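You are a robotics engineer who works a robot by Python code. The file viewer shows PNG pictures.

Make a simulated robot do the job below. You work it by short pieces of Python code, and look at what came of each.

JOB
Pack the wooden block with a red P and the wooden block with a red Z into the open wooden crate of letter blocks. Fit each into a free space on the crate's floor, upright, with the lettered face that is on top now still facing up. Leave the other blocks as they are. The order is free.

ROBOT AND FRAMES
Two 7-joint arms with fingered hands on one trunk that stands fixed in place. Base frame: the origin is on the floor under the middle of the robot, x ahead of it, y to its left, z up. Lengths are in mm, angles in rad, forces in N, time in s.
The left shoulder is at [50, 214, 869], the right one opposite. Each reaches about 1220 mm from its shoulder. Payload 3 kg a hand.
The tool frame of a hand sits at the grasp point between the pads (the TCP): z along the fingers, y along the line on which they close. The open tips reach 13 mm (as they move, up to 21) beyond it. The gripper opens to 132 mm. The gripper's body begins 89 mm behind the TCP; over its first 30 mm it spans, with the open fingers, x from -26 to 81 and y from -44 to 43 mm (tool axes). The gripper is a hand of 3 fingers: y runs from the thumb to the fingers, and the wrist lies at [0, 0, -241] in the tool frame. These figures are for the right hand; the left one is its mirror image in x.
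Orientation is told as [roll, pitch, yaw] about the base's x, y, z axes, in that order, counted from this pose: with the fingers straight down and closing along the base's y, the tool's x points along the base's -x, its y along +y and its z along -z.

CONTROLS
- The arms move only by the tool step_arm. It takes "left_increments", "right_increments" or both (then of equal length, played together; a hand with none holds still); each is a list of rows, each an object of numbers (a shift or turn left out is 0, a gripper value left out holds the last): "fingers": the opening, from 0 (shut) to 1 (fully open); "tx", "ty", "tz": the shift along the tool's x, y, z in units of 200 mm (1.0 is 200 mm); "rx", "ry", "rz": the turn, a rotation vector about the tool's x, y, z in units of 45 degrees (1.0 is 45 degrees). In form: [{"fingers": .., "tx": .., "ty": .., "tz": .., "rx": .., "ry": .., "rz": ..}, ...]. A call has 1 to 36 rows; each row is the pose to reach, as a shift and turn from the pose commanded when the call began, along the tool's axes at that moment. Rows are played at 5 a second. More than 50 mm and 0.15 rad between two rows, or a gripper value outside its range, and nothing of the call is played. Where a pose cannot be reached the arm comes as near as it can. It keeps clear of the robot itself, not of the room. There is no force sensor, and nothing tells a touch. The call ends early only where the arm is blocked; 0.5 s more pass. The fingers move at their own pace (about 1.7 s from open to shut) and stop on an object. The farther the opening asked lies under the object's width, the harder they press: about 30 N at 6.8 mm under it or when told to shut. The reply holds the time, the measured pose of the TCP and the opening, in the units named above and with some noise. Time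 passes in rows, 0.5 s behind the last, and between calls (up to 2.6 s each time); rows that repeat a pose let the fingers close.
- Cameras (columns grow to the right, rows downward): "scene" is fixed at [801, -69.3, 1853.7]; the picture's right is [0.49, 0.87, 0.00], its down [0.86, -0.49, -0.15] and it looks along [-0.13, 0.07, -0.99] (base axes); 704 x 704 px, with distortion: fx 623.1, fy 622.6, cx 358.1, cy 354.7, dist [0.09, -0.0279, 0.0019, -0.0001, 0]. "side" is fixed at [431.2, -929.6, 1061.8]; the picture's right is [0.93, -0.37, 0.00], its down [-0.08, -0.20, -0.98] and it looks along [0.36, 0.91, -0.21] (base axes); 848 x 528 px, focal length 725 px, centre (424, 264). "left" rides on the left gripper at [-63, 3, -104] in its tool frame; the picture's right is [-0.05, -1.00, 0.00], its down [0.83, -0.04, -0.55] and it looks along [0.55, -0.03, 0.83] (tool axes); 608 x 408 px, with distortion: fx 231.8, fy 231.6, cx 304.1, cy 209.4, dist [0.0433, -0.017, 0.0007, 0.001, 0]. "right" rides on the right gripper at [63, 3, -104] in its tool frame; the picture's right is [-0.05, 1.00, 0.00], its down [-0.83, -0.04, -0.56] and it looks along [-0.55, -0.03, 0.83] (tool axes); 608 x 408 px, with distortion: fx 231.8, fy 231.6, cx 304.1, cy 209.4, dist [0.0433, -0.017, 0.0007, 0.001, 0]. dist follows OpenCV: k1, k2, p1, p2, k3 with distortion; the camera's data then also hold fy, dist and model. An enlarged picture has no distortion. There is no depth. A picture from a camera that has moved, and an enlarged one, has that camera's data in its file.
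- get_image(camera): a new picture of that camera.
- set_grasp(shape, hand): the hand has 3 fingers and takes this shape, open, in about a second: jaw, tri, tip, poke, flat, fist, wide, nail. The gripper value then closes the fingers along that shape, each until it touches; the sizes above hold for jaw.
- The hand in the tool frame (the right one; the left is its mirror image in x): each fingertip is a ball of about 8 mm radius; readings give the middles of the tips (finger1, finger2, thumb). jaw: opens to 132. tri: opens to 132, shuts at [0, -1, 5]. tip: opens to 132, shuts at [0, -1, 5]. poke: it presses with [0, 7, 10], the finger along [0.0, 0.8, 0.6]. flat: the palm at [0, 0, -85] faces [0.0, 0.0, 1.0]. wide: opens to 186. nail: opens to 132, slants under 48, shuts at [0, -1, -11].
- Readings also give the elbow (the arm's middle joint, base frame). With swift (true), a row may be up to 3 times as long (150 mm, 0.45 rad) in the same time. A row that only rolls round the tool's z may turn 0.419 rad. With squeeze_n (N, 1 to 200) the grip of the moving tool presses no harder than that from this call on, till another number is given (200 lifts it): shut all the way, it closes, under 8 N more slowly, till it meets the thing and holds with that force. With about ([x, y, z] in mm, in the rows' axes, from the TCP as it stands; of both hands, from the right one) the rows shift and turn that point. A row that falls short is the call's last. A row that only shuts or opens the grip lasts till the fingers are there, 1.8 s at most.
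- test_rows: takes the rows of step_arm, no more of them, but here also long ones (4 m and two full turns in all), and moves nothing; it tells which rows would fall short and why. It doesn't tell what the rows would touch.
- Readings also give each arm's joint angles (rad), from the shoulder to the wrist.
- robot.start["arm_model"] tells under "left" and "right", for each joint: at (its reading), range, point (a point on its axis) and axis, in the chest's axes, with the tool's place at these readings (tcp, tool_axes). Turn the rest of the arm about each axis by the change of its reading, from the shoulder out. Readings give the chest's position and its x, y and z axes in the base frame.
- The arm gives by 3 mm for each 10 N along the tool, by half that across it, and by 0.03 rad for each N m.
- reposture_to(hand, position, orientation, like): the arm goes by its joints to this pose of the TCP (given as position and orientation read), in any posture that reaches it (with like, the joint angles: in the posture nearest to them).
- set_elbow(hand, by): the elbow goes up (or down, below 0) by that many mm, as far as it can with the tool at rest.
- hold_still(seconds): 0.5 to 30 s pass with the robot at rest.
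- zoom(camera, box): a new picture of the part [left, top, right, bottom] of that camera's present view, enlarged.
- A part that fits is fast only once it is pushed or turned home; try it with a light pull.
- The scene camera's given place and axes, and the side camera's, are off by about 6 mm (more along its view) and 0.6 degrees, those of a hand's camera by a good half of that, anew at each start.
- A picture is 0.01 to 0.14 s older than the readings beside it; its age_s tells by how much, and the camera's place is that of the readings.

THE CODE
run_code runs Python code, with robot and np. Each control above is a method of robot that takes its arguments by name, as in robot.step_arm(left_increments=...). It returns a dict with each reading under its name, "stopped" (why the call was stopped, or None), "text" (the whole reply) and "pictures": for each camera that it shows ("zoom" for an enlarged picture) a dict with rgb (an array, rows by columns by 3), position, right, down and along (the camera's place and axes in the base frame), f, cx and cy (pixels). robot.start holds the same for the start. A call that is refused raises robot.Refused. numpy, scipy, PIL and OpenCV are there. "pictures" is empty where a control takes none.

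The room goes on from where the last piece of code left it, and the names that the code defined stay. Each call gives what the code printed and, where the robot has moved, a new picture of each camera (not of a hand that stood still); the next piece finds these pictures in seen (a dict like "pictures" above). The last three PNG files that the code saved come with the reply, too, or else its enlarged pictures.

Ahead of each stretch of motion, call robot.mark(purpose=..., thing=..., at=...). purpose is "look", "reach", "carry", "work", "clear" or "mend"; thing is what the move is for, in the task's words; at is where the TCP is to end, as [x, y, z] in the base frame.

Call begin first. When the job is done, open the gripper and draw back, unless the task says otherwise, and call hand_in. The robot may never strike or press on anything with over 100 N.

Request:
begin()

```text
The code runs in /workdir/runs/start0.
t: 0.0
left_position: [570.5, 266.7, 992.4]
left_orientation: [0.001, 0.0, 0.001]
left_finger_gap: 131.9
left_shape: jaw
left_fingertips: [[-12.2, 73.9, 4.6], [11.9, 74.0, 4.7], [-0.1, -75.3, 3.6]]
left_joint angles: [0.119, 0.122, -0.017, 0.387, 0.033, 0.407, 1.452]
left_elbow: [353.1, 242.1, 1405.2]
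right_position: [567.4, -272.0, 987.8]
right_orientation: [0.0, 0.0, 0.001]
right_finger_gap: 131.7
right_shape: jaw
right_fingertips: [[12.4, 74.0, 5.4], [-12.1, 74.1, 5.0], [-0.1, -75.6, 3.9]]
right_joint angles: [0.073, 0.122, 0.038, 0.393, -0.079, 0.403, -1.644]
right_elbow: [352.5, -257.1, 1401.7]
chest position: [-0.5, 0.3, 954.6]
chest axes: [[1.0, 0.0, 0.0], [0.0, 1.0, 0.0], [0.0, 0.0, 1.0]]
at 0 s; pictures: scene, right, left, side
```

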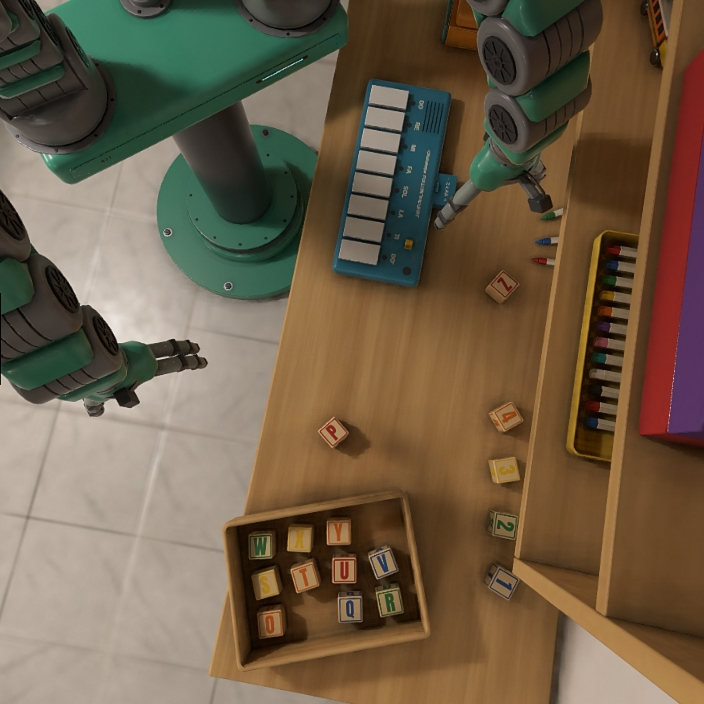

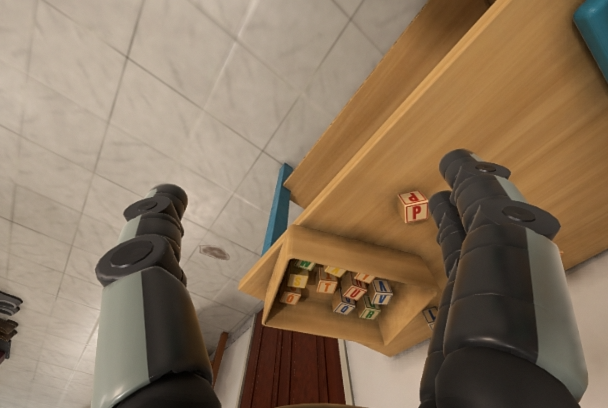

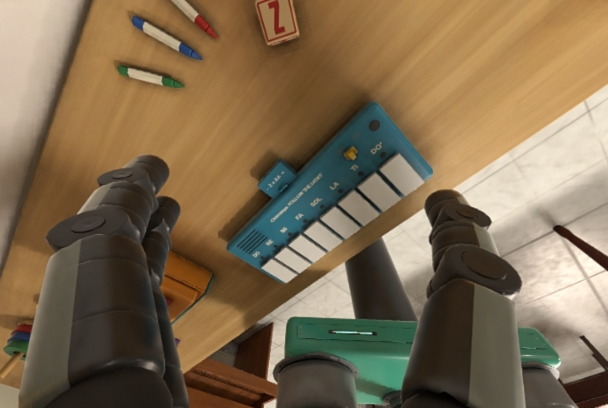

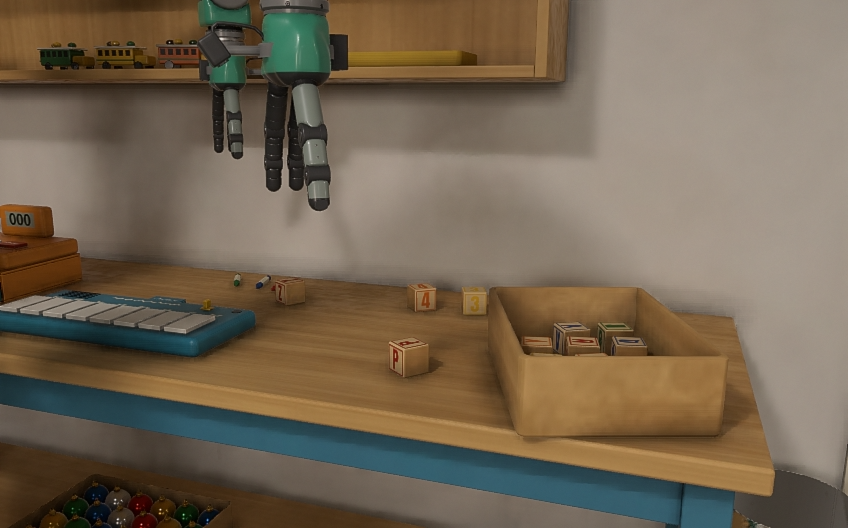

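```python
import json
from PIL import Image
print(robot.start.keys())
for k,v in robot.start.items():
    if k not in('pictures','text'): print(k, v)
for k,v in robot.start['pictures'].items():
    print(k,{a:b for a,b in v.items() if a!='rgb'})
z1=robot.zoom(camera='scene',box=[210,470,450,690])
print({a:b for a,b in z1['pictures']['zoom'].items() if a!='rgb'}, z1['pictures']['zoom']['rgb'].shape)
z2=robot.zoom(camera='scene',box=[280,380,400,490])
z3=robot.zoom(camera='scene',box=[440,230,560,340])
```

```text
dict_keys(['stopped', 'text', 't', 'left_position', 'left_orientation', 'left_finger_gap', 'left_shape', 'left_fingertips', 'left_joint angles', 'left_elbow', 'right_position', 'right_orientation', 'right_finger_gap', 'right_shape', 'right_fingertips', 'right_joint angles', 'right_elbow', 'chest position', 'chest axes', 'pictures', 'arm_model'])
stopped None
t 0.0
left_position [570.5, 266.7, 992.4]
left_orientation [0.001, 0.0, 0.001]
left_finger_gap 131.9
left_shape jaw
left_fingertips [[-12.2, 73.9, 4.6], [11.9, 74.0, 4.7], [-0.1, -75.3, 3.6]]
left_joint angles [0.119, 0.122, -0.017, 0.387, 0.033, 0.407, 1.452]
left_elbow [353.1, 242.1, 1405.2]
right_position [567.4, -272.0, 987.8]
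right_orientation [0.0, 0.0, 0.001]
right_finger_gap 131.7
right_shape jaw
right_fingertips [[12.4, 74.0, 5.4], [-12.1, 74.1, 5.0], [-0.1, -75.6, 3.9]]
right_joint angles [0.073, 0.122, 0.038, 0.393, -0.079, 0.403, -1.644]
right_elbow [352.5, -257.1, 1401.7]
chest position [-0.5, 0.3, 954.6]
chest axes [[1.0, 0.0, 0.0], [0.0, 1.0, 0.0], [0.0, 0.0, 1.0]]
arm_model {'left': {'at': [0.11868, 0.12252, -0.01676, 0.38799, 0.03316, 0.40701, 1.45281], 'range': [[-2.46091, 2.46091], [-0.41888, 0.64577], [-0.62832, 0.62832], [-0.29671, 0.64577], [-2.86234, 2.86234], [-0.68068, 0.68068], [-3.00197, 3.00197]], 'point': [[50.0, 213.8, -85.0], [77.4, 217.0, 148.7], [131.6, 222.2, 290.1], [354.8, 241.0, 450.2], [425.5, 249.4, 424.3], [571.1, 266.7, 280.4], [571.1, 266.7, 220.4]], 'axis': [[0.0, 0.0, 1.0], [-0.3554, 2.9789, 0.0], [-1.8533, -0.2211, 0.7186], [-0.4256, 3.9753, 0.1255], [-0.9332, -0.1107, 0.3419], [-0.3532, 2.9791, 0.0005], [-0.0006, -0.0002, 1.0]], 'slides': [False, False, False, False, False, False, False], 'tcp': [571.2, 266.8, 39.0], 'tool_axes': [[-1.0, -0.0001, -0.0006], [-0.0001, 1.0, 0.0002], [0.0006, 0.0002, -1.0]]}, 'right': {'at': [0.07243, 0.12147, 0.03892, 0.39252, -0.07802, 0.40247, -1.6434], 'range': [[-2.46091, 2.46091], [-0.41888, 0.64577], [-0.62832, 0.62832], [-0.29671, 0.64577], [-2.86234, 2.86234], [-0.68068, 0.68068], [-3.00197, 3.00197]], 'point': [[50.0, -213.7, -85.0], [77.3, -215.7, 148.7], [131.0, -222.6, 290.2], [352.8, -256.5, 448.6], [423.4, -261.7, 421.7], [568.5, -272.2, 276.1], [568.5, -272.2, 216.1]], 'axis': [[0.0, 0.0, -1.0], [0.2173, 2.9921, 0.0], [1.8636, -0.1354, -0.7132], [0.3996, 3.9694, 0.2908], [0.9321, -0.0678, -0.3557], [0.2175, 2.9921, -0.0002], [0.0, -0.0001, -1.0]], 'slides': [False, False, False, False, False, False, False],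 'tcp': [568.5, -272.2, 34.8], 'tool_axes': [[-1.0, 0.0, 0.0], [0.0, 1.0, -0.0001], [0.0, -0.0001, -1.0]]}}
scene {'position': array([ 801. ,  -69.3, 1853.7]), 'right': array([0.4923, 0.8704, 0.    ]), 'down': array([ 0.8607, -0.4868, -0.1492]), 'along': array([-0.1299,  0.0735, -0.9888]), 'f': 623.1, 'cx': 358.1, 'cy': 354.7, 'fy': 622.6, 'dist': array([ 0.09  , -0.0279,  0.0019, -0.0001,  0.    ]), 'model': 'radial', 'age_s': 0.071}
right {'position': array([ 506.5, -268.1, 1092.1]), 'right': array([ 0.0512,  0.9987, -0.0013]), 'down': array([ 0.8316, -0.0419,  0.5537]), 'along': array([ 0.553 , -0.0294, -0.8327]), 'f': 231.8, 'cx': 304.1, 'cy': 209.4, 'fy': 231.6, 'dist': array([ 0.0433, -0.017 ,  0.0007,  0.001 ,  0.    ]), 'model': 'radial', 'age_s': 0.041}
left {'position': array([ 634.4,  270.9, 1095.8]), 'right': array([ 5.310e-02, -9.985e-01,  6.000e-04]), 'down': array([-0.8306, -0.0439,  0.5551]), 'along': array([-0.5543, -0.03  , -0.8318]), 'f': 231.8, 'cx': 304.1, 'cy': 209.4, 'fy': 231.6, 'dist': array([ 0.0433, -0.017 ,  0.0007,  0.001 ,  0.    ]), 'model': 'radial', 'age_s': 0.041}
side {'position': array([ 431.2, -929.6, 1061.8]), 'right': array([ 0.9308, -0.3656,  0.    ]), 'down': array([-0.0771, -0.1963, -0.9775]), 'along': array([ 0.3574,  0.9098, -0.2109]), 'f': 725.3, 'cx': 424.0, 'cy': 264.0, 'age_s': 0.103}
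{'position': array([ 801. ,  -69.3, 1853.7]), 'right': array([0.4923, 0.8704, 0.    ]), 'down': array([ 0.8607, -0.4868, -0.1492]), 'along': array([-0.1299,  0.0735, -0.9888]), 'f': 1841.4, 'cx': 433.8, 'cy': -300.4, 'age_s': 0.071} (704, 704, 3)
at 0 s; pictures: 002_zoom.png, 003_zoom.png, 004_zoom.png
```

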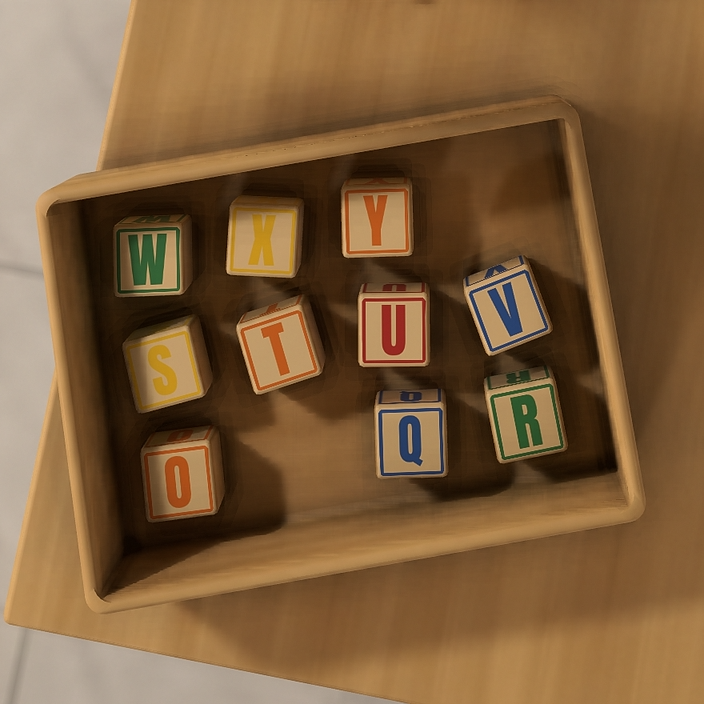

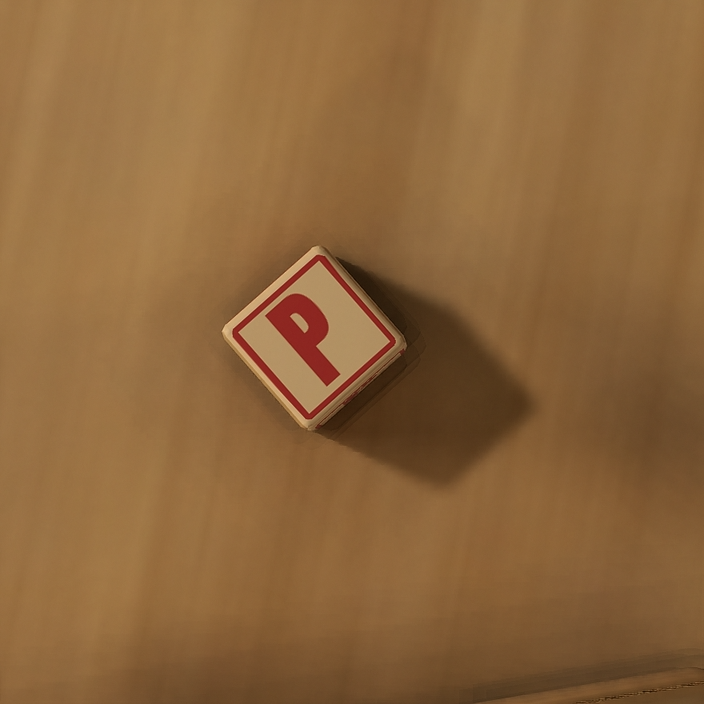

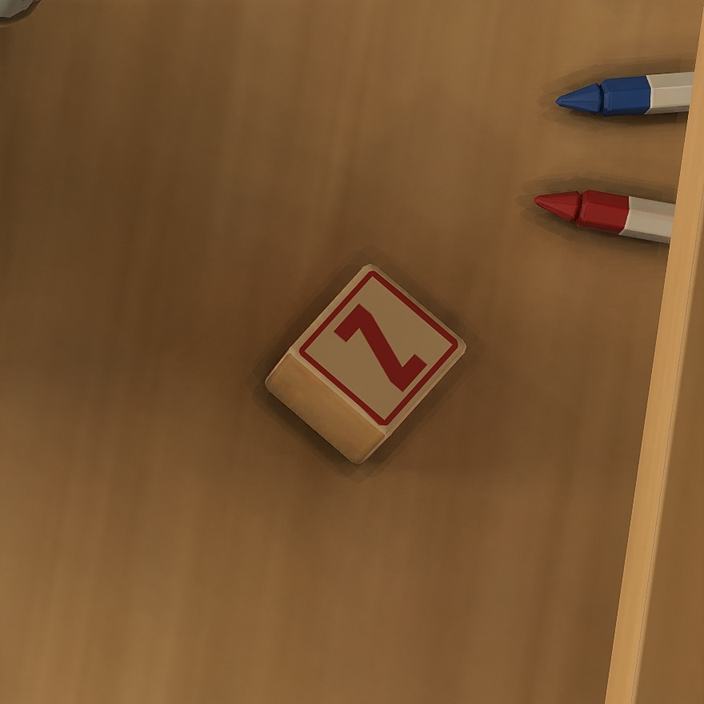

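```python
Z={'crate':z1['pictures']['zoom'],'P':z2['pictures']['zoom'],'Z':z3['pictures']['zoom']}
Z['sP']=robot.zoom(camera='side',box=[360,310,460,400])['pictures']['zoom']
Z['sZ']=robot.zoom(camera='side',box=[220,250,340,330])['pictures']['zoom']
Z['sC']=robot.zoom(camera='side',box=[470,265,750,450])['pictures']['zoom']
for k in ['sP','sZ','sC']: print(k,Z[k]['rgb'].shape,{a:b for a,b in Z[k].items() if a!='rgb'})
```

```text
sP (528, 848, 3) {'position': array([ 431.2, -929.6, 1061.8]), 'right': array([ 0.9308, -0.3656,  0.    ]), 'down': array([-0.0771, -0.1963, -0.9775]), 'along': array([ 0.3574,  0.9098, -0.2109]), 'f': 4255.3, 'cx': 506.1, 'cy': -269.9, 'age_s': 0.103}
sZ (528, 848, 3) {'position': array([ 431.2, -929.6, 1061.8]), 'right': array([ 0.9308, -0.3656,  0.    ]), 'down': array([-0.0771, -0.1963, -0.9775]), 'along': array([ 0.3574,  0.9098, -0.2109]), 'f': 4787.2, 'cx': 1374.4, 'cy': 92.4, 'age_s': 0.103}
sC (528, 848, 3) {'position': array([ 431.2, -929.6, 1061.8]), 'right': array([ 0.9308, -0.3656,  0.    ]), 'down': array([-0.0771, -0.1963, -0.9775]), 'along': array([ 0.3574,  0.9098, -0.2109]), 'f': 2070.1, 'cx': -106.9, 'cy': -2.9, 'age_s': 0.103}
at 0 s; pictures: 005_zoom.png, 006_zoom.png, 007_zoom.png
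```

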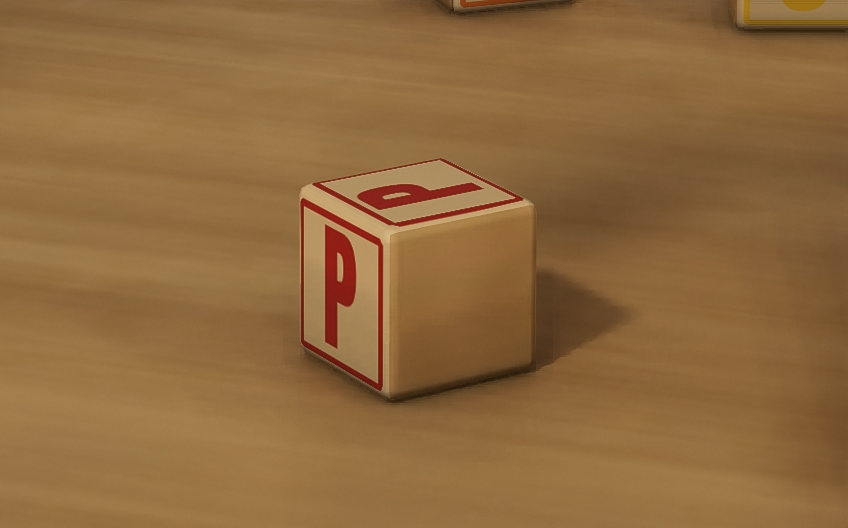

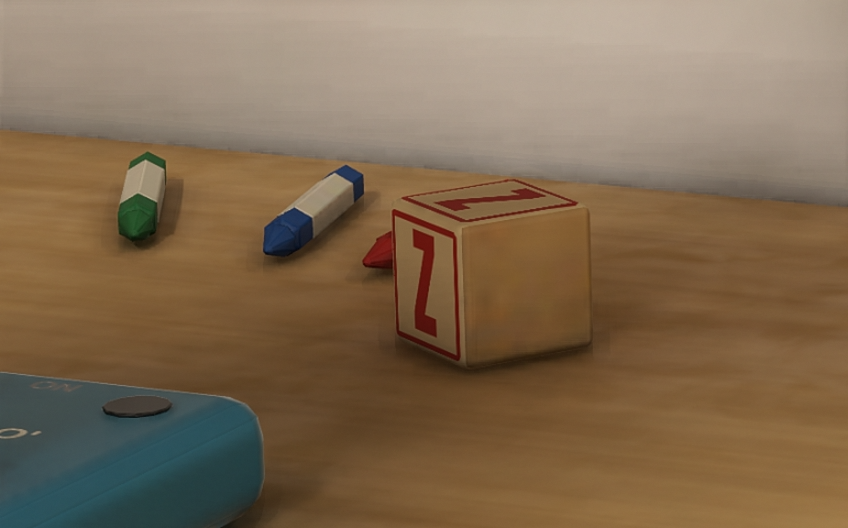

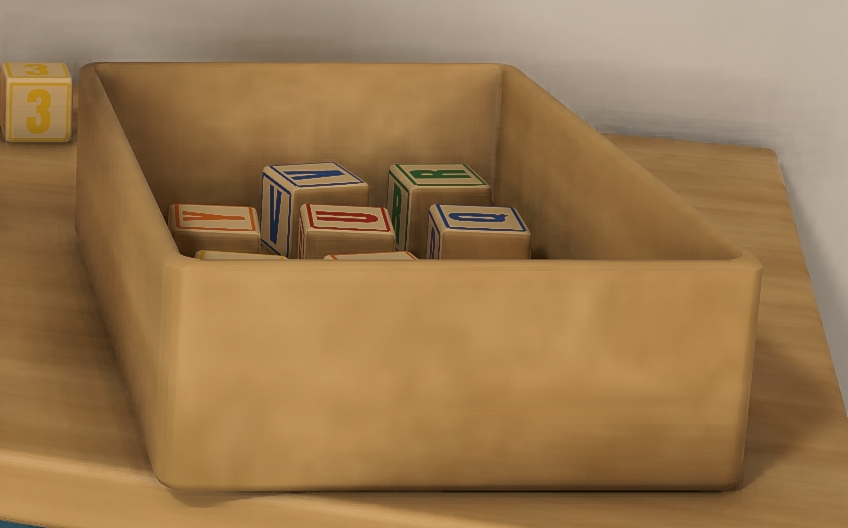

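```python
Z['rP']=robot.zoom(camera='right',box=[375,175,455,240])['pictures']['zoom']
Z['rC']=robot.zoom(camera='right',box=[250,215,450,365])['pictures']['zoom']
Z['lZ']=robot.zoom(camera='left',box=[230,0,330,70])['pictures']['zoom']
for k in ['rP','rC','lZ']: print(k,Z[k]['rgb'].shape,{a:b for a,b in Z[k].items() if a!='rgb'})
```

```text
rP (410, 608, 3) {'position': array([ 506.5, -268.1, 1092.1]), 'right': array([ 0.0512,  0.9987, -0.0013]), 'down': array([ 0.8316, -0.0419,  0.5537]), 'along': array([ 0.553 , -0.0294, -0.8327]), 'f': 1467.2, 'cx': -388.9, 'cy': 216.7, 'age_s': 0.041}
rC (410, 608, 3) {'position': array([ 506.5, -268.1, 1092.1]), 'right': array([ 0.0512,  0.9987, -0.0013]), 'down': array([ 0.8316, -0.0419,  0.5537]), 'along': array([ 0.553 , -0.0294, -0.8327]), 'f': 643.7, 'cx': 179.4, 'cy': -15.2, 'age_s': 0.041}
lZ (410, 608, 3) {'position': array([ 634.4,  270.9, 1095.8]), 'right': array([ 5.310e-02, -9.985e-01,  6.000e-04]), 'down': array([-0.8306, -0.0439,  0.5551]), 'along': array([-0.5543, -0.03  , -0.8318]), 'f': 1406.2, 'cx': 448.4, 'cy': 1244.2, 'age_s': 0.041}
at 0 s; pictures: 008_zoom.png, 009_zoom.png, 010_zoom.png
```

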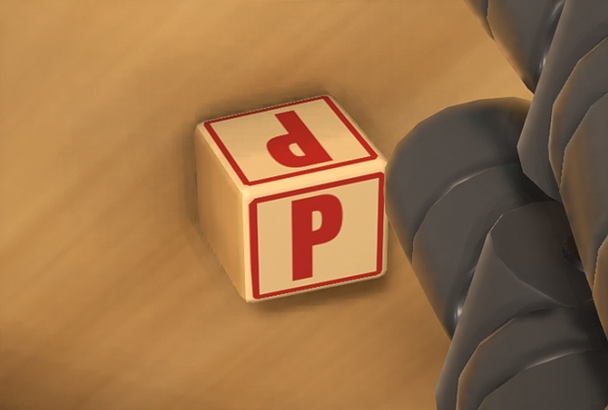

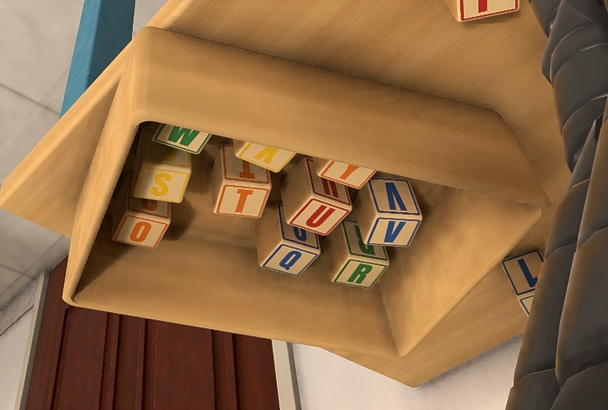

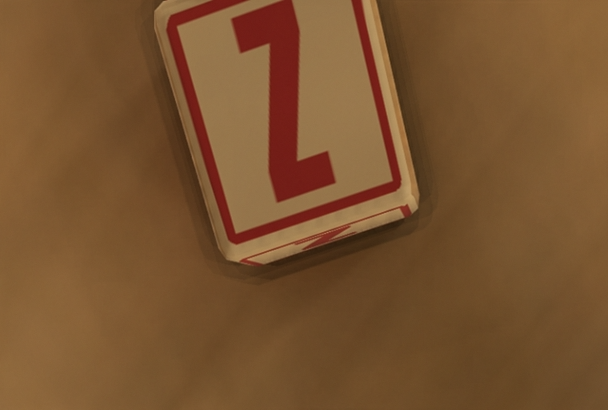

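```python
import cv2
from scipy.optimize import least_squares
from scipy.spatial.transform import Rotation as Rot
np.set_printoptions(precision=1,suppress=True)
def ray(c,uv):
    u,v=uv
    if 'dist' in c and c['dist'] is not None:
        K=np.array([[c['f'],0,c['cx']],[0,c.get('fy',c['f']),c['cy']],[0,0,1]])
        x,y=cv2.undistortPoints(np.array([[[u,v]]],float),K,np.array(c['dist']))[0,0]
    else: x,y=(u-c['cx'])/c['f'],(v-c['cy'])/c['f']
    d=x*np.array(c['right'])+y*np.array(c['down'])+np.array(c['along'])
    return np.array(c['position'],float),d/np.linalg.norm(d)
def proj(c,P):
    P=np.atleast_2d(P)-c['position']
    X=np.stack([P@c['right'],P@c['down'],P@c['along']],1)
    K=np.array([[c['f'],0,c['cx']],[0,c.get('fy',c['f']),c['cy']],[0,0,1]])
    return cv2.projectPoints(X,np.zeros(3),np.zeros(3),K,np.array(c.get('dist',np.zeros(5)),float))[0][:,0]
def tri(obs):
    A=np.zeros((3,3));b=np.zeros(3);R=[]
    for c,uv in obs:
        o,d=ray(c,uv);M=np.eye(3)-np.outer(d,d);A+=M;b+=M@o;R.append((o,M))
    p=np.linalg.solve(A,b)
    return p,[round(float(np.linalg.norm(M@(p-o))),1) for o,M in R]
def onz(c,uv,z):
    o,d=ray(c,uv);return o+d*(z-o[2])/d[2]
# P top red border corners
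Pc={'P':[(321,254),(397,344),(309,421),(231,333)],
    'sP':[(312,184),(441,159),(525,199),(391,225)],
    'rP':[(379,157),(327,95),(203,123),(247,186)]}
for i in range(4):
    print(tri([(Z[k],Pc[k][i]) for k in Pc]), tri([(Z[k],Pc[k][i]) for k in ['P','sP']]), tri([(Z[k],Pc[k][i]) for k in ['rP','sP']]),tri([(Z[k],Pc[k][i]) for k in ['rP','P']]))
Zc={'Z':[(372,270),(459,346),(385,426),(298,351)],
    'sZ':[(400,197),(513,179),(579,203),(464,222)]}
for i in range(4):
    print(tri([(Z[k],Zc[k][i]) for k in Zc]))
print('rim')
rim={'crate':[(42,195),(572,100),(641,517),(95,610)],'sC':[(170,262),(85,65),(510,65),(758,262)],'rC':[(135,115),(547,205),(402,360),(66,302)]}
for i in range(4):
    print(tri([(Z[k],rim[k][i]) for k in rim]),tri([(Z[k],rim[k][i]) for k in ['crate','sC']]))
```

```text
(array([725.4, -75.2, 760.1]), [9.9, 5.8, 6.1]) (array([728. , -76.1, 763.5]), [7.3, 7.3]) (array([717.7, -78.4, 764.7]), [2.0, 2.0]) (array([729.9, -73.9, 747.9]), [6.2, 6.2])
(array([746.9, -72. , 744.8]), [21.6, 20.9, 34.4]) (array([761.8, -69.1, 763.3]), [7.8, 7.8]) (array([721.3, -96.3, 765.9]), [22.9, 22.9]) (array([756.9, -61. , 676. ]), [14.7, 14.7])
(array([ 754. , -105.9,  745.1]), [21.5, 20.8, 34.2]) (array([ 768.8, -102.6,  763.5]), [7.7, 7.7]) (array([ 729.2, -126.1,  764.4]), [23.1, 23.1]) (array([765.7, -97.6, 673.4]), [13.6, 13.6])
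(array([ 732.3, -109.3,  760.7]), [10.4, 6.2, 6.0]) (array([ 734.8, -110.3,  764. ]), [7.8, 7.8]) (array([ 724.6, -111.3,  764.9]), [1.7, 1.7]) (array([ 737.5, -108.5,  747.9]), [6.4, 6.4])
(array([648.1, 314.3, 765.5]), [5.9, 5.9])
(array([680.9, 325.1, 765.2]), [6.3, 6.3])
(array([691.4, 292.6, 765. ]), [5.9, 5.9])
(array([658.7, 281.7, 765.2]), [5.8, 5.8])
rim
(array([ 789.7, -310.5,  810.8]), [9.4, 7.8, 2.2]) (array([ 790.4, -310.8,  812.4]), [8.5, 8.5])
(array([891.7, -33.7, 808.9]), [5.9, 5.6, 2.7]) (array([892.2, -33.2, 811. ]), [5.5, 5.5])
(array([1096.7, -106.9,  809.3]), [10.6, 8.4, 2.8]) (array([1096.7, -108.1,  811.4]), [9.4, 9.4])
(array([ 993.8, -383.4,  809.4]), [11.0, 9.3, 2.8]) (array([ 994.1, -383.4,  811.6]), [10.0, 10.0])
at 0 s; pictures: none, as the robot has not moved
```

```python
Z['sH']=robot.zoom(camera='side',box=[190,70,370,220])['pictures']['zoom']
Z['cR']=robot.zoom(camera='scene',box=[110,305,230,425])['pictures']['zoom']
Z['cL']=robot.zoom(camera='scene',box=[420,130,560,270])['pictures']['zoom']
S=robot.start
def Rtool(o):
    return Rot.from_euler('xyz',o).as_matrix()@np.diag([-1.,1,-1])
for h in ['left','right']:
    R=Rtool(S[h+'_orientation']);p=np.array(S[h+'_position'])
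    tips=p+np.array(S[h+'_fingertips'])@R.T
    print(h,tips)
    for k in ['sH','cR','cL']: print(k,proj(Z[k],tips).tolist())
    print(proj(S['pictures'][h],tips))
```

```text
left [[582.6 340.6 987.9]
 [558.5 340.7 987.8]
 [570.7 191.4 988.7]]
sH [[256.9585322349683, 289.600439461242], [205.11125615836102, 290.9179805863959], [272.06414834039174, 307.91244110748954]]
cR [[2449.296963675736, -744.9677125861182], [2398.5704518277767, -824.3832032157801], [1909.4431034572342, -504.08838170153956]]
cL [[551.2296888772001, 237.32149874283482], [507.5266141118144, 168.90163311279707], [86.12233660692289, 444.8494170557966]]
[[158.  169.2]
 [171.  209.4]
 [445.  203.9]]
right [[ 554.9 -198.   982.4]
 [ 579.4 -197.9  982.8]
 [ 567.6 -347.6  983.9]]
sH [[395.6911678209277, 417.4592345361476], [481.10659950321923, 412.6294134172889], [562.3467569532509, 474.1785651952016]]
cR [[480.00988935143164, 212.59873663557497], [526.8360020597069, 299.71529128388715], [-58.9956379039736, 563.6842619473955]]
cL [[-1145.3959435269876, 1062.3062374647025], [-1105.0532306119767, 1137.360901434292], [-1609.7724204115634, 1364.7815388955541]]
[[451.6 162. ]
 [438.6 204.3]
 [162.6 198.7]]
at 0 s; pictures: 011_zoom.png, 012_zoom.png, 013_zoom.png
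```

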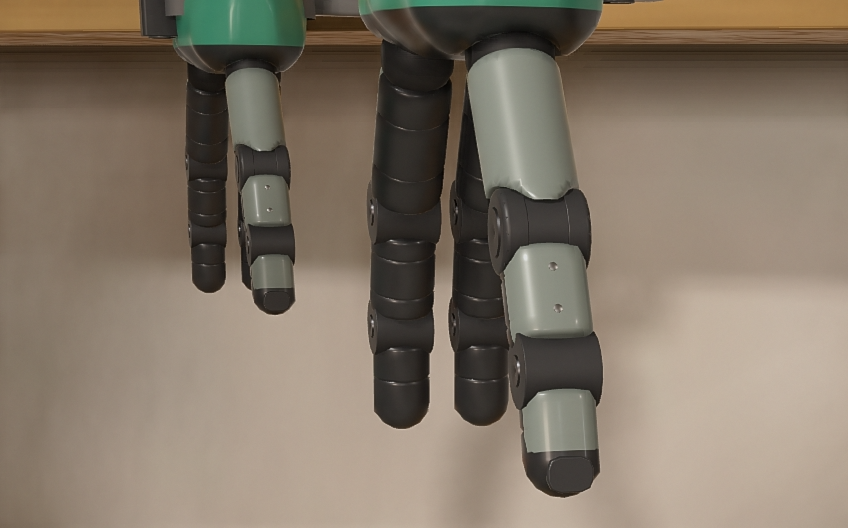

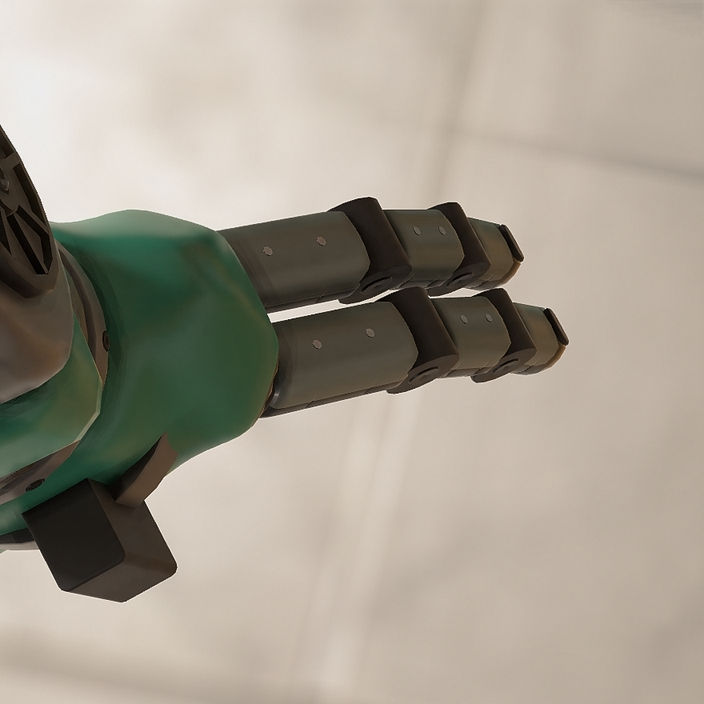

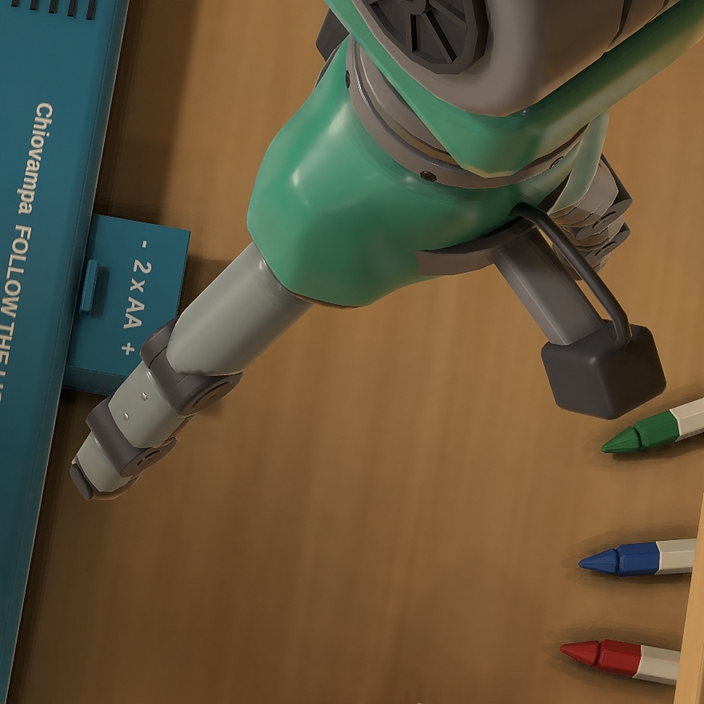

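```python
from scipy.ndimage import map_coordinates
from PIL import ImageDraw
def refine(c,cs,w=5,it=3,ch=None):
    im=c['rgb'].astype(float)
    cs=np.array(cs,float)
    sig=np.log(im[...,1]+8)+np.log(im[...,2]+8)+(np.log(im[...,0]+8) if ch is None else 0)
    for _ in range(it):
        L=[]
        for i in range(4):
            a,b=cs[i],cs[(i+1)%4];d=(b-a)/np.linalg.norm(b-a);n=np.array([-d[1],d[0]])
            pts=[]
            s=np.linspace(-w,w,41)
            for t in np.linspace(.15,.85,15):
                p=a+(b-a)*t
                q=p+s[:,None]*n
                v=map_coordinates(sig,[q[:,1]-.5,q[:,0]-.5],order=1,mode='nearest')
                j=np.argmin(v[4:-4])+4
                top=min(v[:j+1].max(),v[j:].max())
                ww=np.clip((top+v[j])/2+(top-v[j])*.2-v,0,None)
                lo=j;hi=j
                while lo>0 and ww[lo-1]>0: lo-=1
                while hi<40 and ww[hi+1]>0: hi+=1
                if ww[lo:hi+1].sum()>0: pts.append(p+n*(ww[lo:hi+1]*s[lo:hi+1]).sum()/ww[lo:hi+1].sum())
            pts=np.array(pts)
            m=pts.mean(0);dd=np.linalg.svd(pts-m)[2][0];L.append((m,dd))
        new=[]
        for i in range(4):
            (m1,d1),(m2,d2)=L[i-1],L[i]
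            t=np.linalg.solve(np.stack([d1,-d2],1),m2-m1);new.append(m1+d1*t[0])
        cs=np.array(new)
    return cs
# order: top-left, top-right, bottom-right, bottom-left of the letter
OB={
('P','P'):[(234,333),(321,257),(395,344),(309,418)],
('P','sP'):[(391,224),(314,184),(441,160),(523,199)],
('P','rP'):[(251,202),(382,176),(380,272),(256,297)],
('Z','Z'):[(301,351),(372,272),(457,346),(385,423)],
('Z','sZ'):[(464,221),(402,197),(513,180),(577,203)],
('W','crate'):[(117,231),(180,230),(180,291),(118,292)],
('X','crate'):[(234,208),(296,212),(293,274),(230,270)],
('Y','crate'):[(345,192),(407,191),(408,252),(346,253)],
('S','crate'):[(127,346),(189,335),(200,396),(138,408)],
('T','crate'):[(240,332),(301,314),(317,373),(256,390)],
('U','crate'):[(362,300),(424,300),(424,362),(362,362)],
('V','crate'):[(470,292),(528,271),(548,330),(490,351)],
('O','crate'):[(143,452),(207,447),(212,511),(149,517)],
('Q','crate'):[(379,411),(442,410),(443,473),(380,474)],
('R','crate'):[(490,396),(551,387),(563,449),(501,458)],
('V','rC'):[(412,243),(369,241),(377,219),(420,220)],
('R','rC'):[(369,286),(333,280),(348,258),(385,264)],
('Q','rC'):[(297,274),(262,263),(281,243),(317,254)],
('U','rC'):[(326,232),(288,218),(311,196),(349,209)],
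('T','rC'):[(259,215),(216,210),(224,186),(267,191)],
('O','rC'):[(155,246),(115,239),(127,214),(168,222)],
('V','sC'):[(299,187),(266,167),(333,163),(364,182)],
('R','sC'):[(413,186),(392,165),(463,165),(486,184)],
('Q','sC'):[(449,231),(436,206),(512,206),(526,231)],
('U','sC'):[(312,230),(305,205),(382,208),(390,231)],
('Y','sC'):[(176,229),(175,205),(250,207),(253,231)],
}
RF={}
for (n,k),cs in OB.items():
    w={'P':8,'Z':8,'sP':4,'sZ':3,'rP':6,'crate':4,'rC':2.5,'sC':2.5}[k]
    try: RF[n,k]=refine(Z[k],cs,w)
    except Exception as e: print(n,k,e);RF[n,k]=np.array(cs,float)
    print(n,k,np.abs(RF[n,k]-cs).max().round(1))
def draw(c,polys,fn,sc=1,crop=None):
    im=Image.fromarray(c['rgb']).resize((int(c['rgb'].shape[1]*sc),int(c['rgb'].shape[0]*sc)),Image.BICUBIC);d=ImageDraw.Draw(im)
    for p in polys:
        p=np.array(p)*sc
        if len(p)==1: d.ellipse([p[0,0]-2,p[0,1]-2,p[0,0]+2,p[0,1]+2],outline=(0,255,255))
        else: d.line([tuple(x) for x in p]+[tuple(p[0])],fill=(0,255,255))
    if crop: im=im.crop([int(x*sc) for x in crop])
    im.save(fn)
for k in ['crate','rC','sC']: draw(Z[k],[v for (n,kk),v in RF.items() if kk==k],f'dbg_{k}.png',1.6)
```

```text
P P 2.2
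P sP 3.5
P rP 1.8
Z Z 1.9
Z sZ 1.1
W crate 2.3
X crate 10.8
Y crate 7.1
S crate 11.5
T crate 8.2
U crate 2.1
V crate 8.0
O crate 3.9
Q crate 2.0
R crate 2.3
V rC 5.5
R rC 4.3
Q rC 5.3
U rC 9.6
T rC 5.2
O rC 4.7
V sC 3.3
R sC 3.2
Q sC 3.1
U sC 2.7
Y sC 2.5
at 0 s; pictures: dbg_crate.png, dbg_rC.png, dbg_sC.png
```

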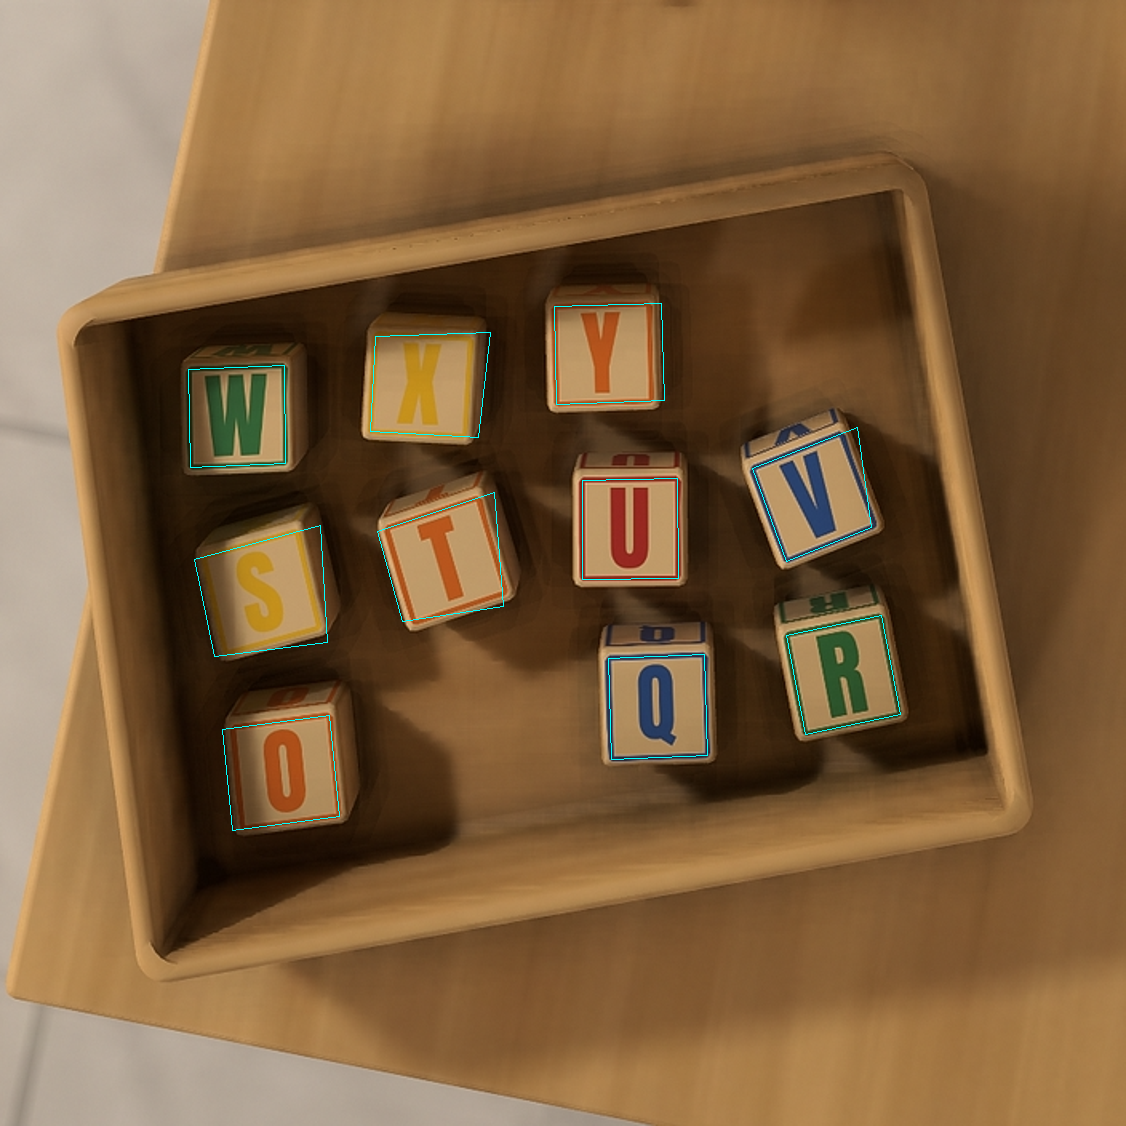

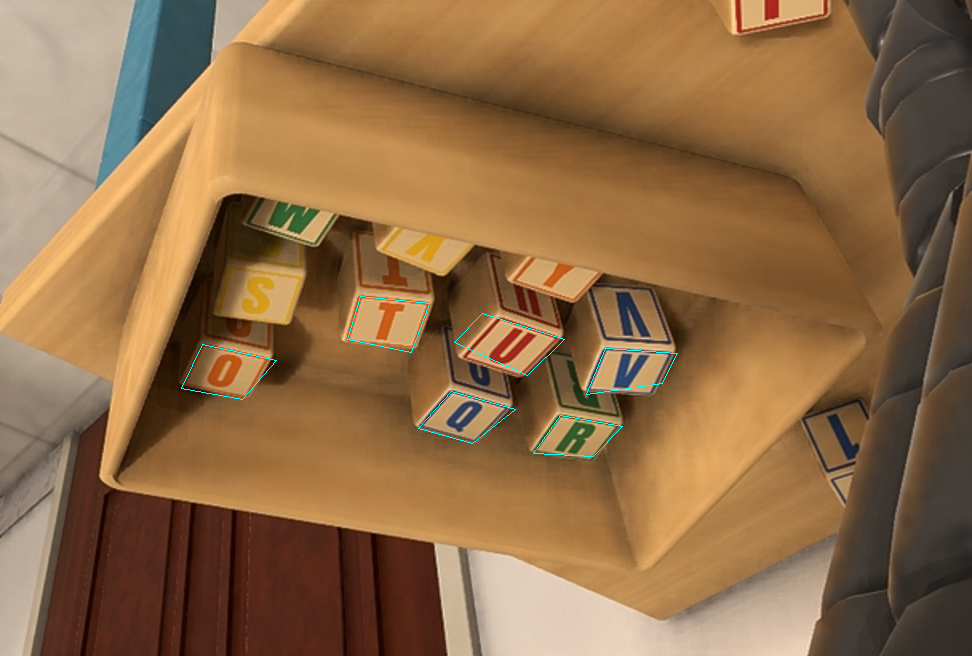

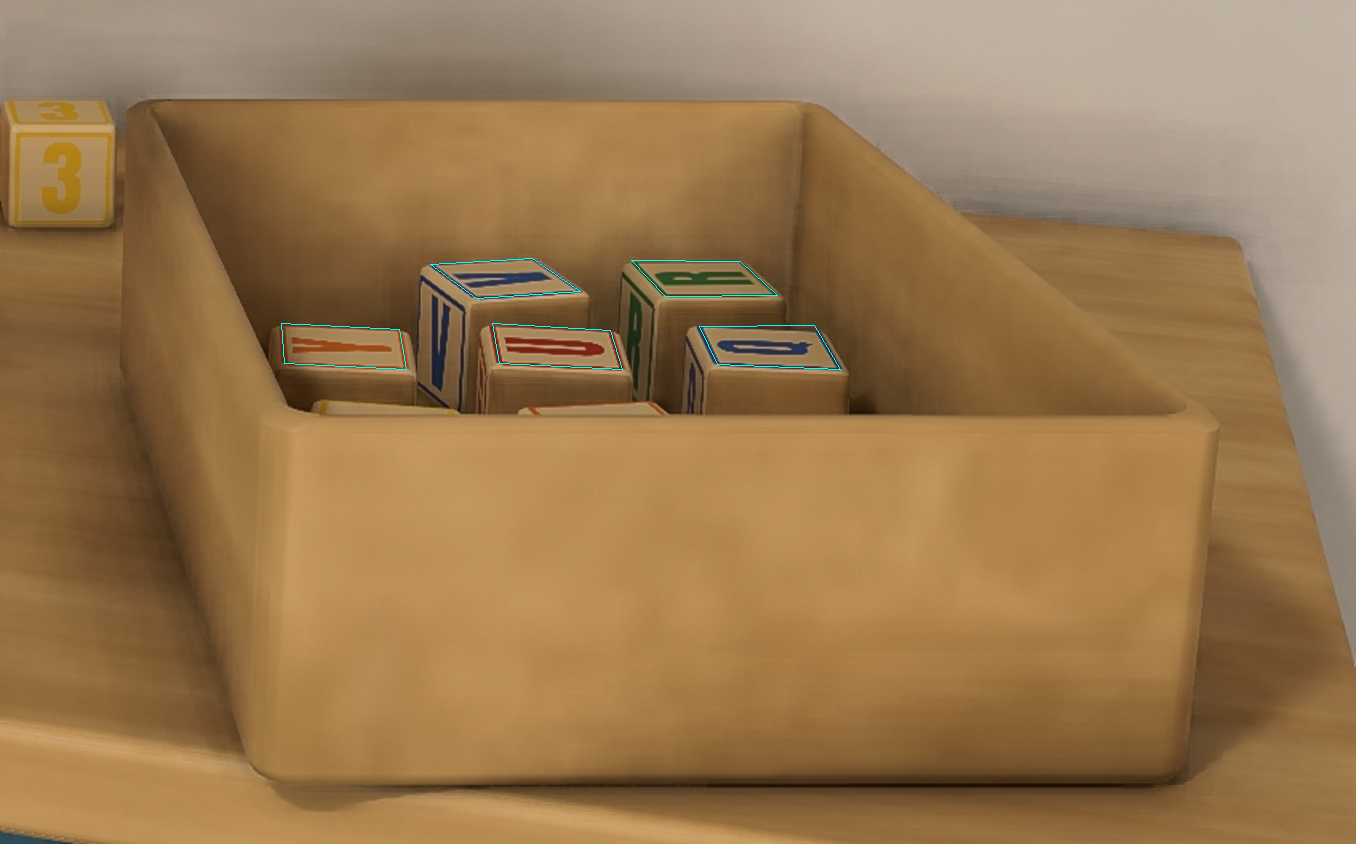

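```python
CAM={'P':'scene','Z':'scene','crate':'scene','cR':'scene','cL':'scene','sP':'side','sZ':'side','sC':'side','sH':'side','rP':'right','rC':'right','lZ':'left'}
for k in S['pictures']: Z['0'+k]=S['pictures'][k];CAM['0'+k]=k
SQ={}
for key,cs in OB.items():
    cs=np.array(cs,float)
    q=RF[key] if np.abs(RF[key]-cs).max()<3.6 else cs
    if key[1]=='rC': q=np.roll(cs,2,0)
    SQ[key]=q
def tipsof(r,h):
    return np.array(r[h+'_position'])+np.array(r[h+'_fingertips'])@Rtool(r[h+'_orientation']).T
tR,tL=tipsof(S,'right'),tipsof(S,'left')
KN=[('sH',tR[0],(401,401),1),('sH',tR[1],(482,399),1),('sH',tR[2],(561,461),1),('sH',tL[1],(208,275),1),('sH',tL[2],(273,293),1),
    ('cR',tR[0],(490,255),1.5),('cR',tR[1],(535,343),1.5),('cL',tL[2],(106,470),1.5)]
# free points seen in two or more views
FP={'Zbl':[('lZ',(236,238))],'Zbr':[('lZ',(398,186))]}
EX=[('Z',3,'lZ',(236,238)),('Z',2,'lZ',(398,186)),('Z',0,'lZ',(173,22))]
cams=['scene','side','right','left']
def corr(c,p):
    A=np.stack([c['right'],c['down'],c['along']],1)
    A2=A@Rot.from_rotvec(p[3:]).as_matrix()
    d=dict(c);d['position']=c['position']+A@p[:3];d['right'],d['down'],d['along']=A2.T
    return d
def sq(x,y,a,z,b):
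    u=np.array([np.cos(a),np.sin(a),0]);r=np.array([np.sin(a),-np.cos(a),0]);c=np.array([x,y,z])
    return np.array([c+(u-r)*b/2,c+(u+r)*b/2,c+(-u+r)*b/2,c+(-u-r)*b/2])
def solve(SQ,KN,EX,verbose=True,extra=None):
    names=sorted({n for n,k in SQ})
    x0=[0]*24+[763,770,33]
    for n in names:
        k=[k for nn,k in SQ if nn==n][0]
        P=np.array([onz(Z[k],uv,765) for uv in SQ[n,k]]);c=P.mean(0);u=P[0]+P[1]-P[2]-P[3]
        x0+=[c[0],c[1],np.arctan2(u[1],u[0])]
    def res(x,rep=False):
        r=[]
        C={k:corr(Z[k],x[6*cams.index(CAM[k]):][:6]) for k in CAM}
        for i,cn in enumerate(cams):
            s=1 if i<2 else .55
            r+=list(x[6*i:6*i+3]/(np.array([3.5,3.5,6])*s))+list(x[6*i+3:6*i+6]/(np.radians(.45)*s))
        def B(n):
            j=27+3*names.index(n);return sq(*x[j:j+3],x[24] if n in('P','Z') else x[25],x[26])
        for (n,k),q in SQ.items():
            P=B(n);dist=np.linalg.norm(P[0]-C[k]['position']);e=(proj(C[k],P)-q)*dist/C[k]['f']
            r+=list(e.ravel()/max(.6,1.2*dist/C[k]['f']))
            if rep: print(n,k,e.mean(0),np.abs(e).max().round(1))
        for n,i,k,uv in EX:
            P=B(n)[i];e=(proj(C[k],P)[0]-uv)*np.linalg.norm(P-C[k]['position'])/C[k]['f'];r+=list(e/.6)
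            if rep: print(n,i,k,e)
        for k,P,uv,s in KN:
            e=(proj(C[k],P)[0]-uv)*np.linalg.norm(P-C[k]['position'])/C[k]['f'];r+=list(e/s)
            if rep: print('tip',k,e)
        return np.array(r)
    o=least_squares(res,np.array(x0,float),loss='soft_l1',f_scale=2,x_scale='jac')
    x=o.x
    if verbose: res(x,True)
    cov=np.linalg.inv(o.jac.T@o.jac);sd=np.sqrt(np.diag(cov))
    CP={cn:x[6*i:6*i+6] for i,cn in enumerate(cams)}
    for cn in cams: print(cn,CP[cn][:3],np.degrees(CP[cn][3:]).round(2).tolist())
    print('z',x[24:27],sd[24:27])
    BL={n:x[27+3*i:30+3*i] for i,n in enumerate(names)}
    for i,n in enumerate(names): print(n,BL[n][:2],np.degrees(BL[n][2]).round(1),sd[27+3*i:29+3*i])
    return CP,BL,x[24:27]
CP,BL,ZZ=solve(SQ,KN,EX)
```

```text
P P [0.1 0.1] 0.2
P sP [-0.1 -0.2] 0.3
P rP [-0.1 -0.1] 0.2
Z Z [0.  0.1] 0.3
Z sZ [-0.1 -0. ] 0.3
W crate [-0. -0.] 0.1
X crate [-0.  0.] 1.2
Y crate [ 0.1 -0.2] 0.9
S crate [ 0. -0.] 1.2
T crate [0.1 0. ] 1.1
U crate [-0.2 -0.1] 0.3
V crate [ 0.1 -0.1] 1.2
O crate [0.4 0.1] 1.6
Q crate [-0.1  0. ] 0.3
R crate [-0.2  0.1] 0.4
V rC [-1.2 -0. ] 4.3
R rC [ 0.8 -0.1] 1.3
Q rC [ 0.3 -0.1] 1.3
U rC [0.3 1.3] 3.0
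T rC [-0.2 -0.2] 1.5
O rC [-0.4 -0.6] 1.6
V sC [-0.  -0.2] 0.4
R sC [0.1 0. ] 0.6
Q sC [0.1 0.2] 1.4
U sC [-0.1  0.1] 0.6
Y sC [0.2 0.1] 0.5
Z 3 lZ [  0.4 -19.1]
Z 2 lZ [-59.6   0.4]
Z 0 lZ [19.9 52.1]
tip sH [-0.9  0.9]
tip sH [0.3 0.2]
tip sH [0.6 0.1]
tip sH [0.2 0.8]
tip sH [1.  0.4]
tip cR [-2.4 -0.4]
tip cR [-1.7 -0.2]
tip cL [ 1.1 -1.6]
scene [-3.3 -0.7 19.1] [0.57, -0.11, 0.16]
side [ 0.4  0.5 -0.5] [-0.18, -0.03, -0.43]
right [-1.5 -2.  -0.1] [-0.08, -0.04, 0.0]
left [   1.6 -128.1  132.4] [0.11, 0.08, 0.0]
z [761.2 769.1  33.3] [1.3 1.5 0.2]
O [ 954.5 -324.5] 156.4 [1.8 1.7]
P [740.8 -89.8] -167.9 [1.  1.2]
Q [ 999.5 -203.1] 152.9 [2.  1.4]
R [1021.8 -142.6] 161.7 [2.  1.4]
S [ 899.3 -304. ] 161.3 [1.6 1.6]
T [ 922.  -243.7] 167.0 [1.7 1.4]
U [ 943.4 -182.6] 151.2 [1.7 1.4]
V [ 966.  -121.5] 171.1 [1.8 1.4]
W [ 842.8 -283.3] 152.6 [1.4 1.5]
X [ 865.4 -222.4] 147.2 [1.5 1.4]
Y [ 887.7 -162.1] 151.8 [1.5 1.3]
Z [662.8 299.9] -162.4 [1.  2.2]
at 0 s; pictures: none, as the robot has not moved
```

```python
EX=[('Z',1,'lZ',(236,238)),('Z',0,'lZ',(398,186)),('Z',2,'lZ',(173,22))]
CP,BL,ZZ=solve(SQ,KN,EX)
def CC(k): return corr(Z[k],CP[CAM[k]])
Z['c1']=robot.zoom(camera='scene',box=[315,480,440,605])['pictures']['zoom'];CAM['c1']='scene'
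Z['c2']=robot.zoom(camera='scene',box=[245,545,380,680])['pictures']['zoom'];CAM['c2']='scene'
Z['sS']=robot.zoom(camera='side',box=[440,0,620,110])['pictures']['zoom'];CAM['sS']='side'
```

```text
P P [0.1 0. ] 0.3
P sP [-0.  -0.1] 0.2
P rP [-0.1 -0.1] 0.2
Z Z [0.  0.1] 0.2
Z sZ [-0.1 -0. ] 0.2
W crate [-0. -0.] 0.2
X crate [-0.  0.] 1.2
Y crate [ 0.1 -0.2] 0.9
S crate [ 0. -0.] 1.1
T crate [0.1 0. ] 1.1
U crate [-0.2 -0.1] 0.3
V crate [ 0.1 -0.1] 1.1
O crate [0.4 0.1] 1.6
Q crate [-0.1  0. ] 0.4
R crate [-0.3  0.1] 0.5
V rC [-1.2 -0. ] 4.3
R rC [ 0.8 -0.1] 1.3
Q rC [ 0.3 -0.1] 1.3
U rC [0.3 1.3] 3.1
T rC [-0.2 -0.2] 1.6
O rC [-0.4 -0.7] 1.6
V sC [-0.1 -0.3] 0.5
R sC [ 0.1 -0. ] 0.5
Q sC [0.1 0.2] 1.4
U sC [-0.1  0.1] 0.6
Y sC [0.2 0.2] 0.5
Z 1 lZ [-0.4  0.4]
Z 0 lZ [ 0.4 -0.2]
Z 2 lZ [-0.1 -0.1]
tip sH [-0.9  0.6]
tip sH [ 0.2 -0.1]
tip sH [ 0.5 -0.2]
tip sH [-0.   0.3]
tip sH [0.8 0.1]
tip cR [-1.7 -0.7]
tip cR [-1.  -0.6]
tip cL [-0.5 -0.9]
scene [-3.6 -2.5 13.2] [0.42, -0.04, 0.17]
side [ 0.8  0.7 -8.3] [-0.25, 0.05, -0.37]
right [-2.6 -2.4 -0.5] [-0.08, -0.13, 0.04]
left [-0.2  0.8 -1.4] [-0.03, -0.01, -0.04]
z [758.5 766.3  33.7] [1.2 1.4 0.2]
O [ 957.8 -327. ] 156.4 [1.7 1.7]
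P [742.4 -90. ] -168.0 [0.9 1.1]
Q [1003.3 -204.6] 152.8 [1.8 1.4]
R [1025.8 -143.5] 161.6 [1.9 1.3]
S [ 902.1 -306.2] 161.2 [1.5 1.6]
T [ 925.1 -245.4] 167.0 [1.6 1.4]
U [ 946.7 -183.8] 151.1 [1.6 1.3]
V [ 969.6 -122.2] 171.0 [1.7 1.3]
W [ 845.2 -285.3] 152.6 [1.4 1.5]
X [ 868.  -223.9] 147.2 [1.4 1.4]
Y [ 890.5 -163. ] 151.8 [1.4 1.2]
Z [664.  302.6] -162.2 [0.9 1.7]
at 0 s; pictures: 014_zoom.png, 015_zoom.png, 016_zoom.png
```

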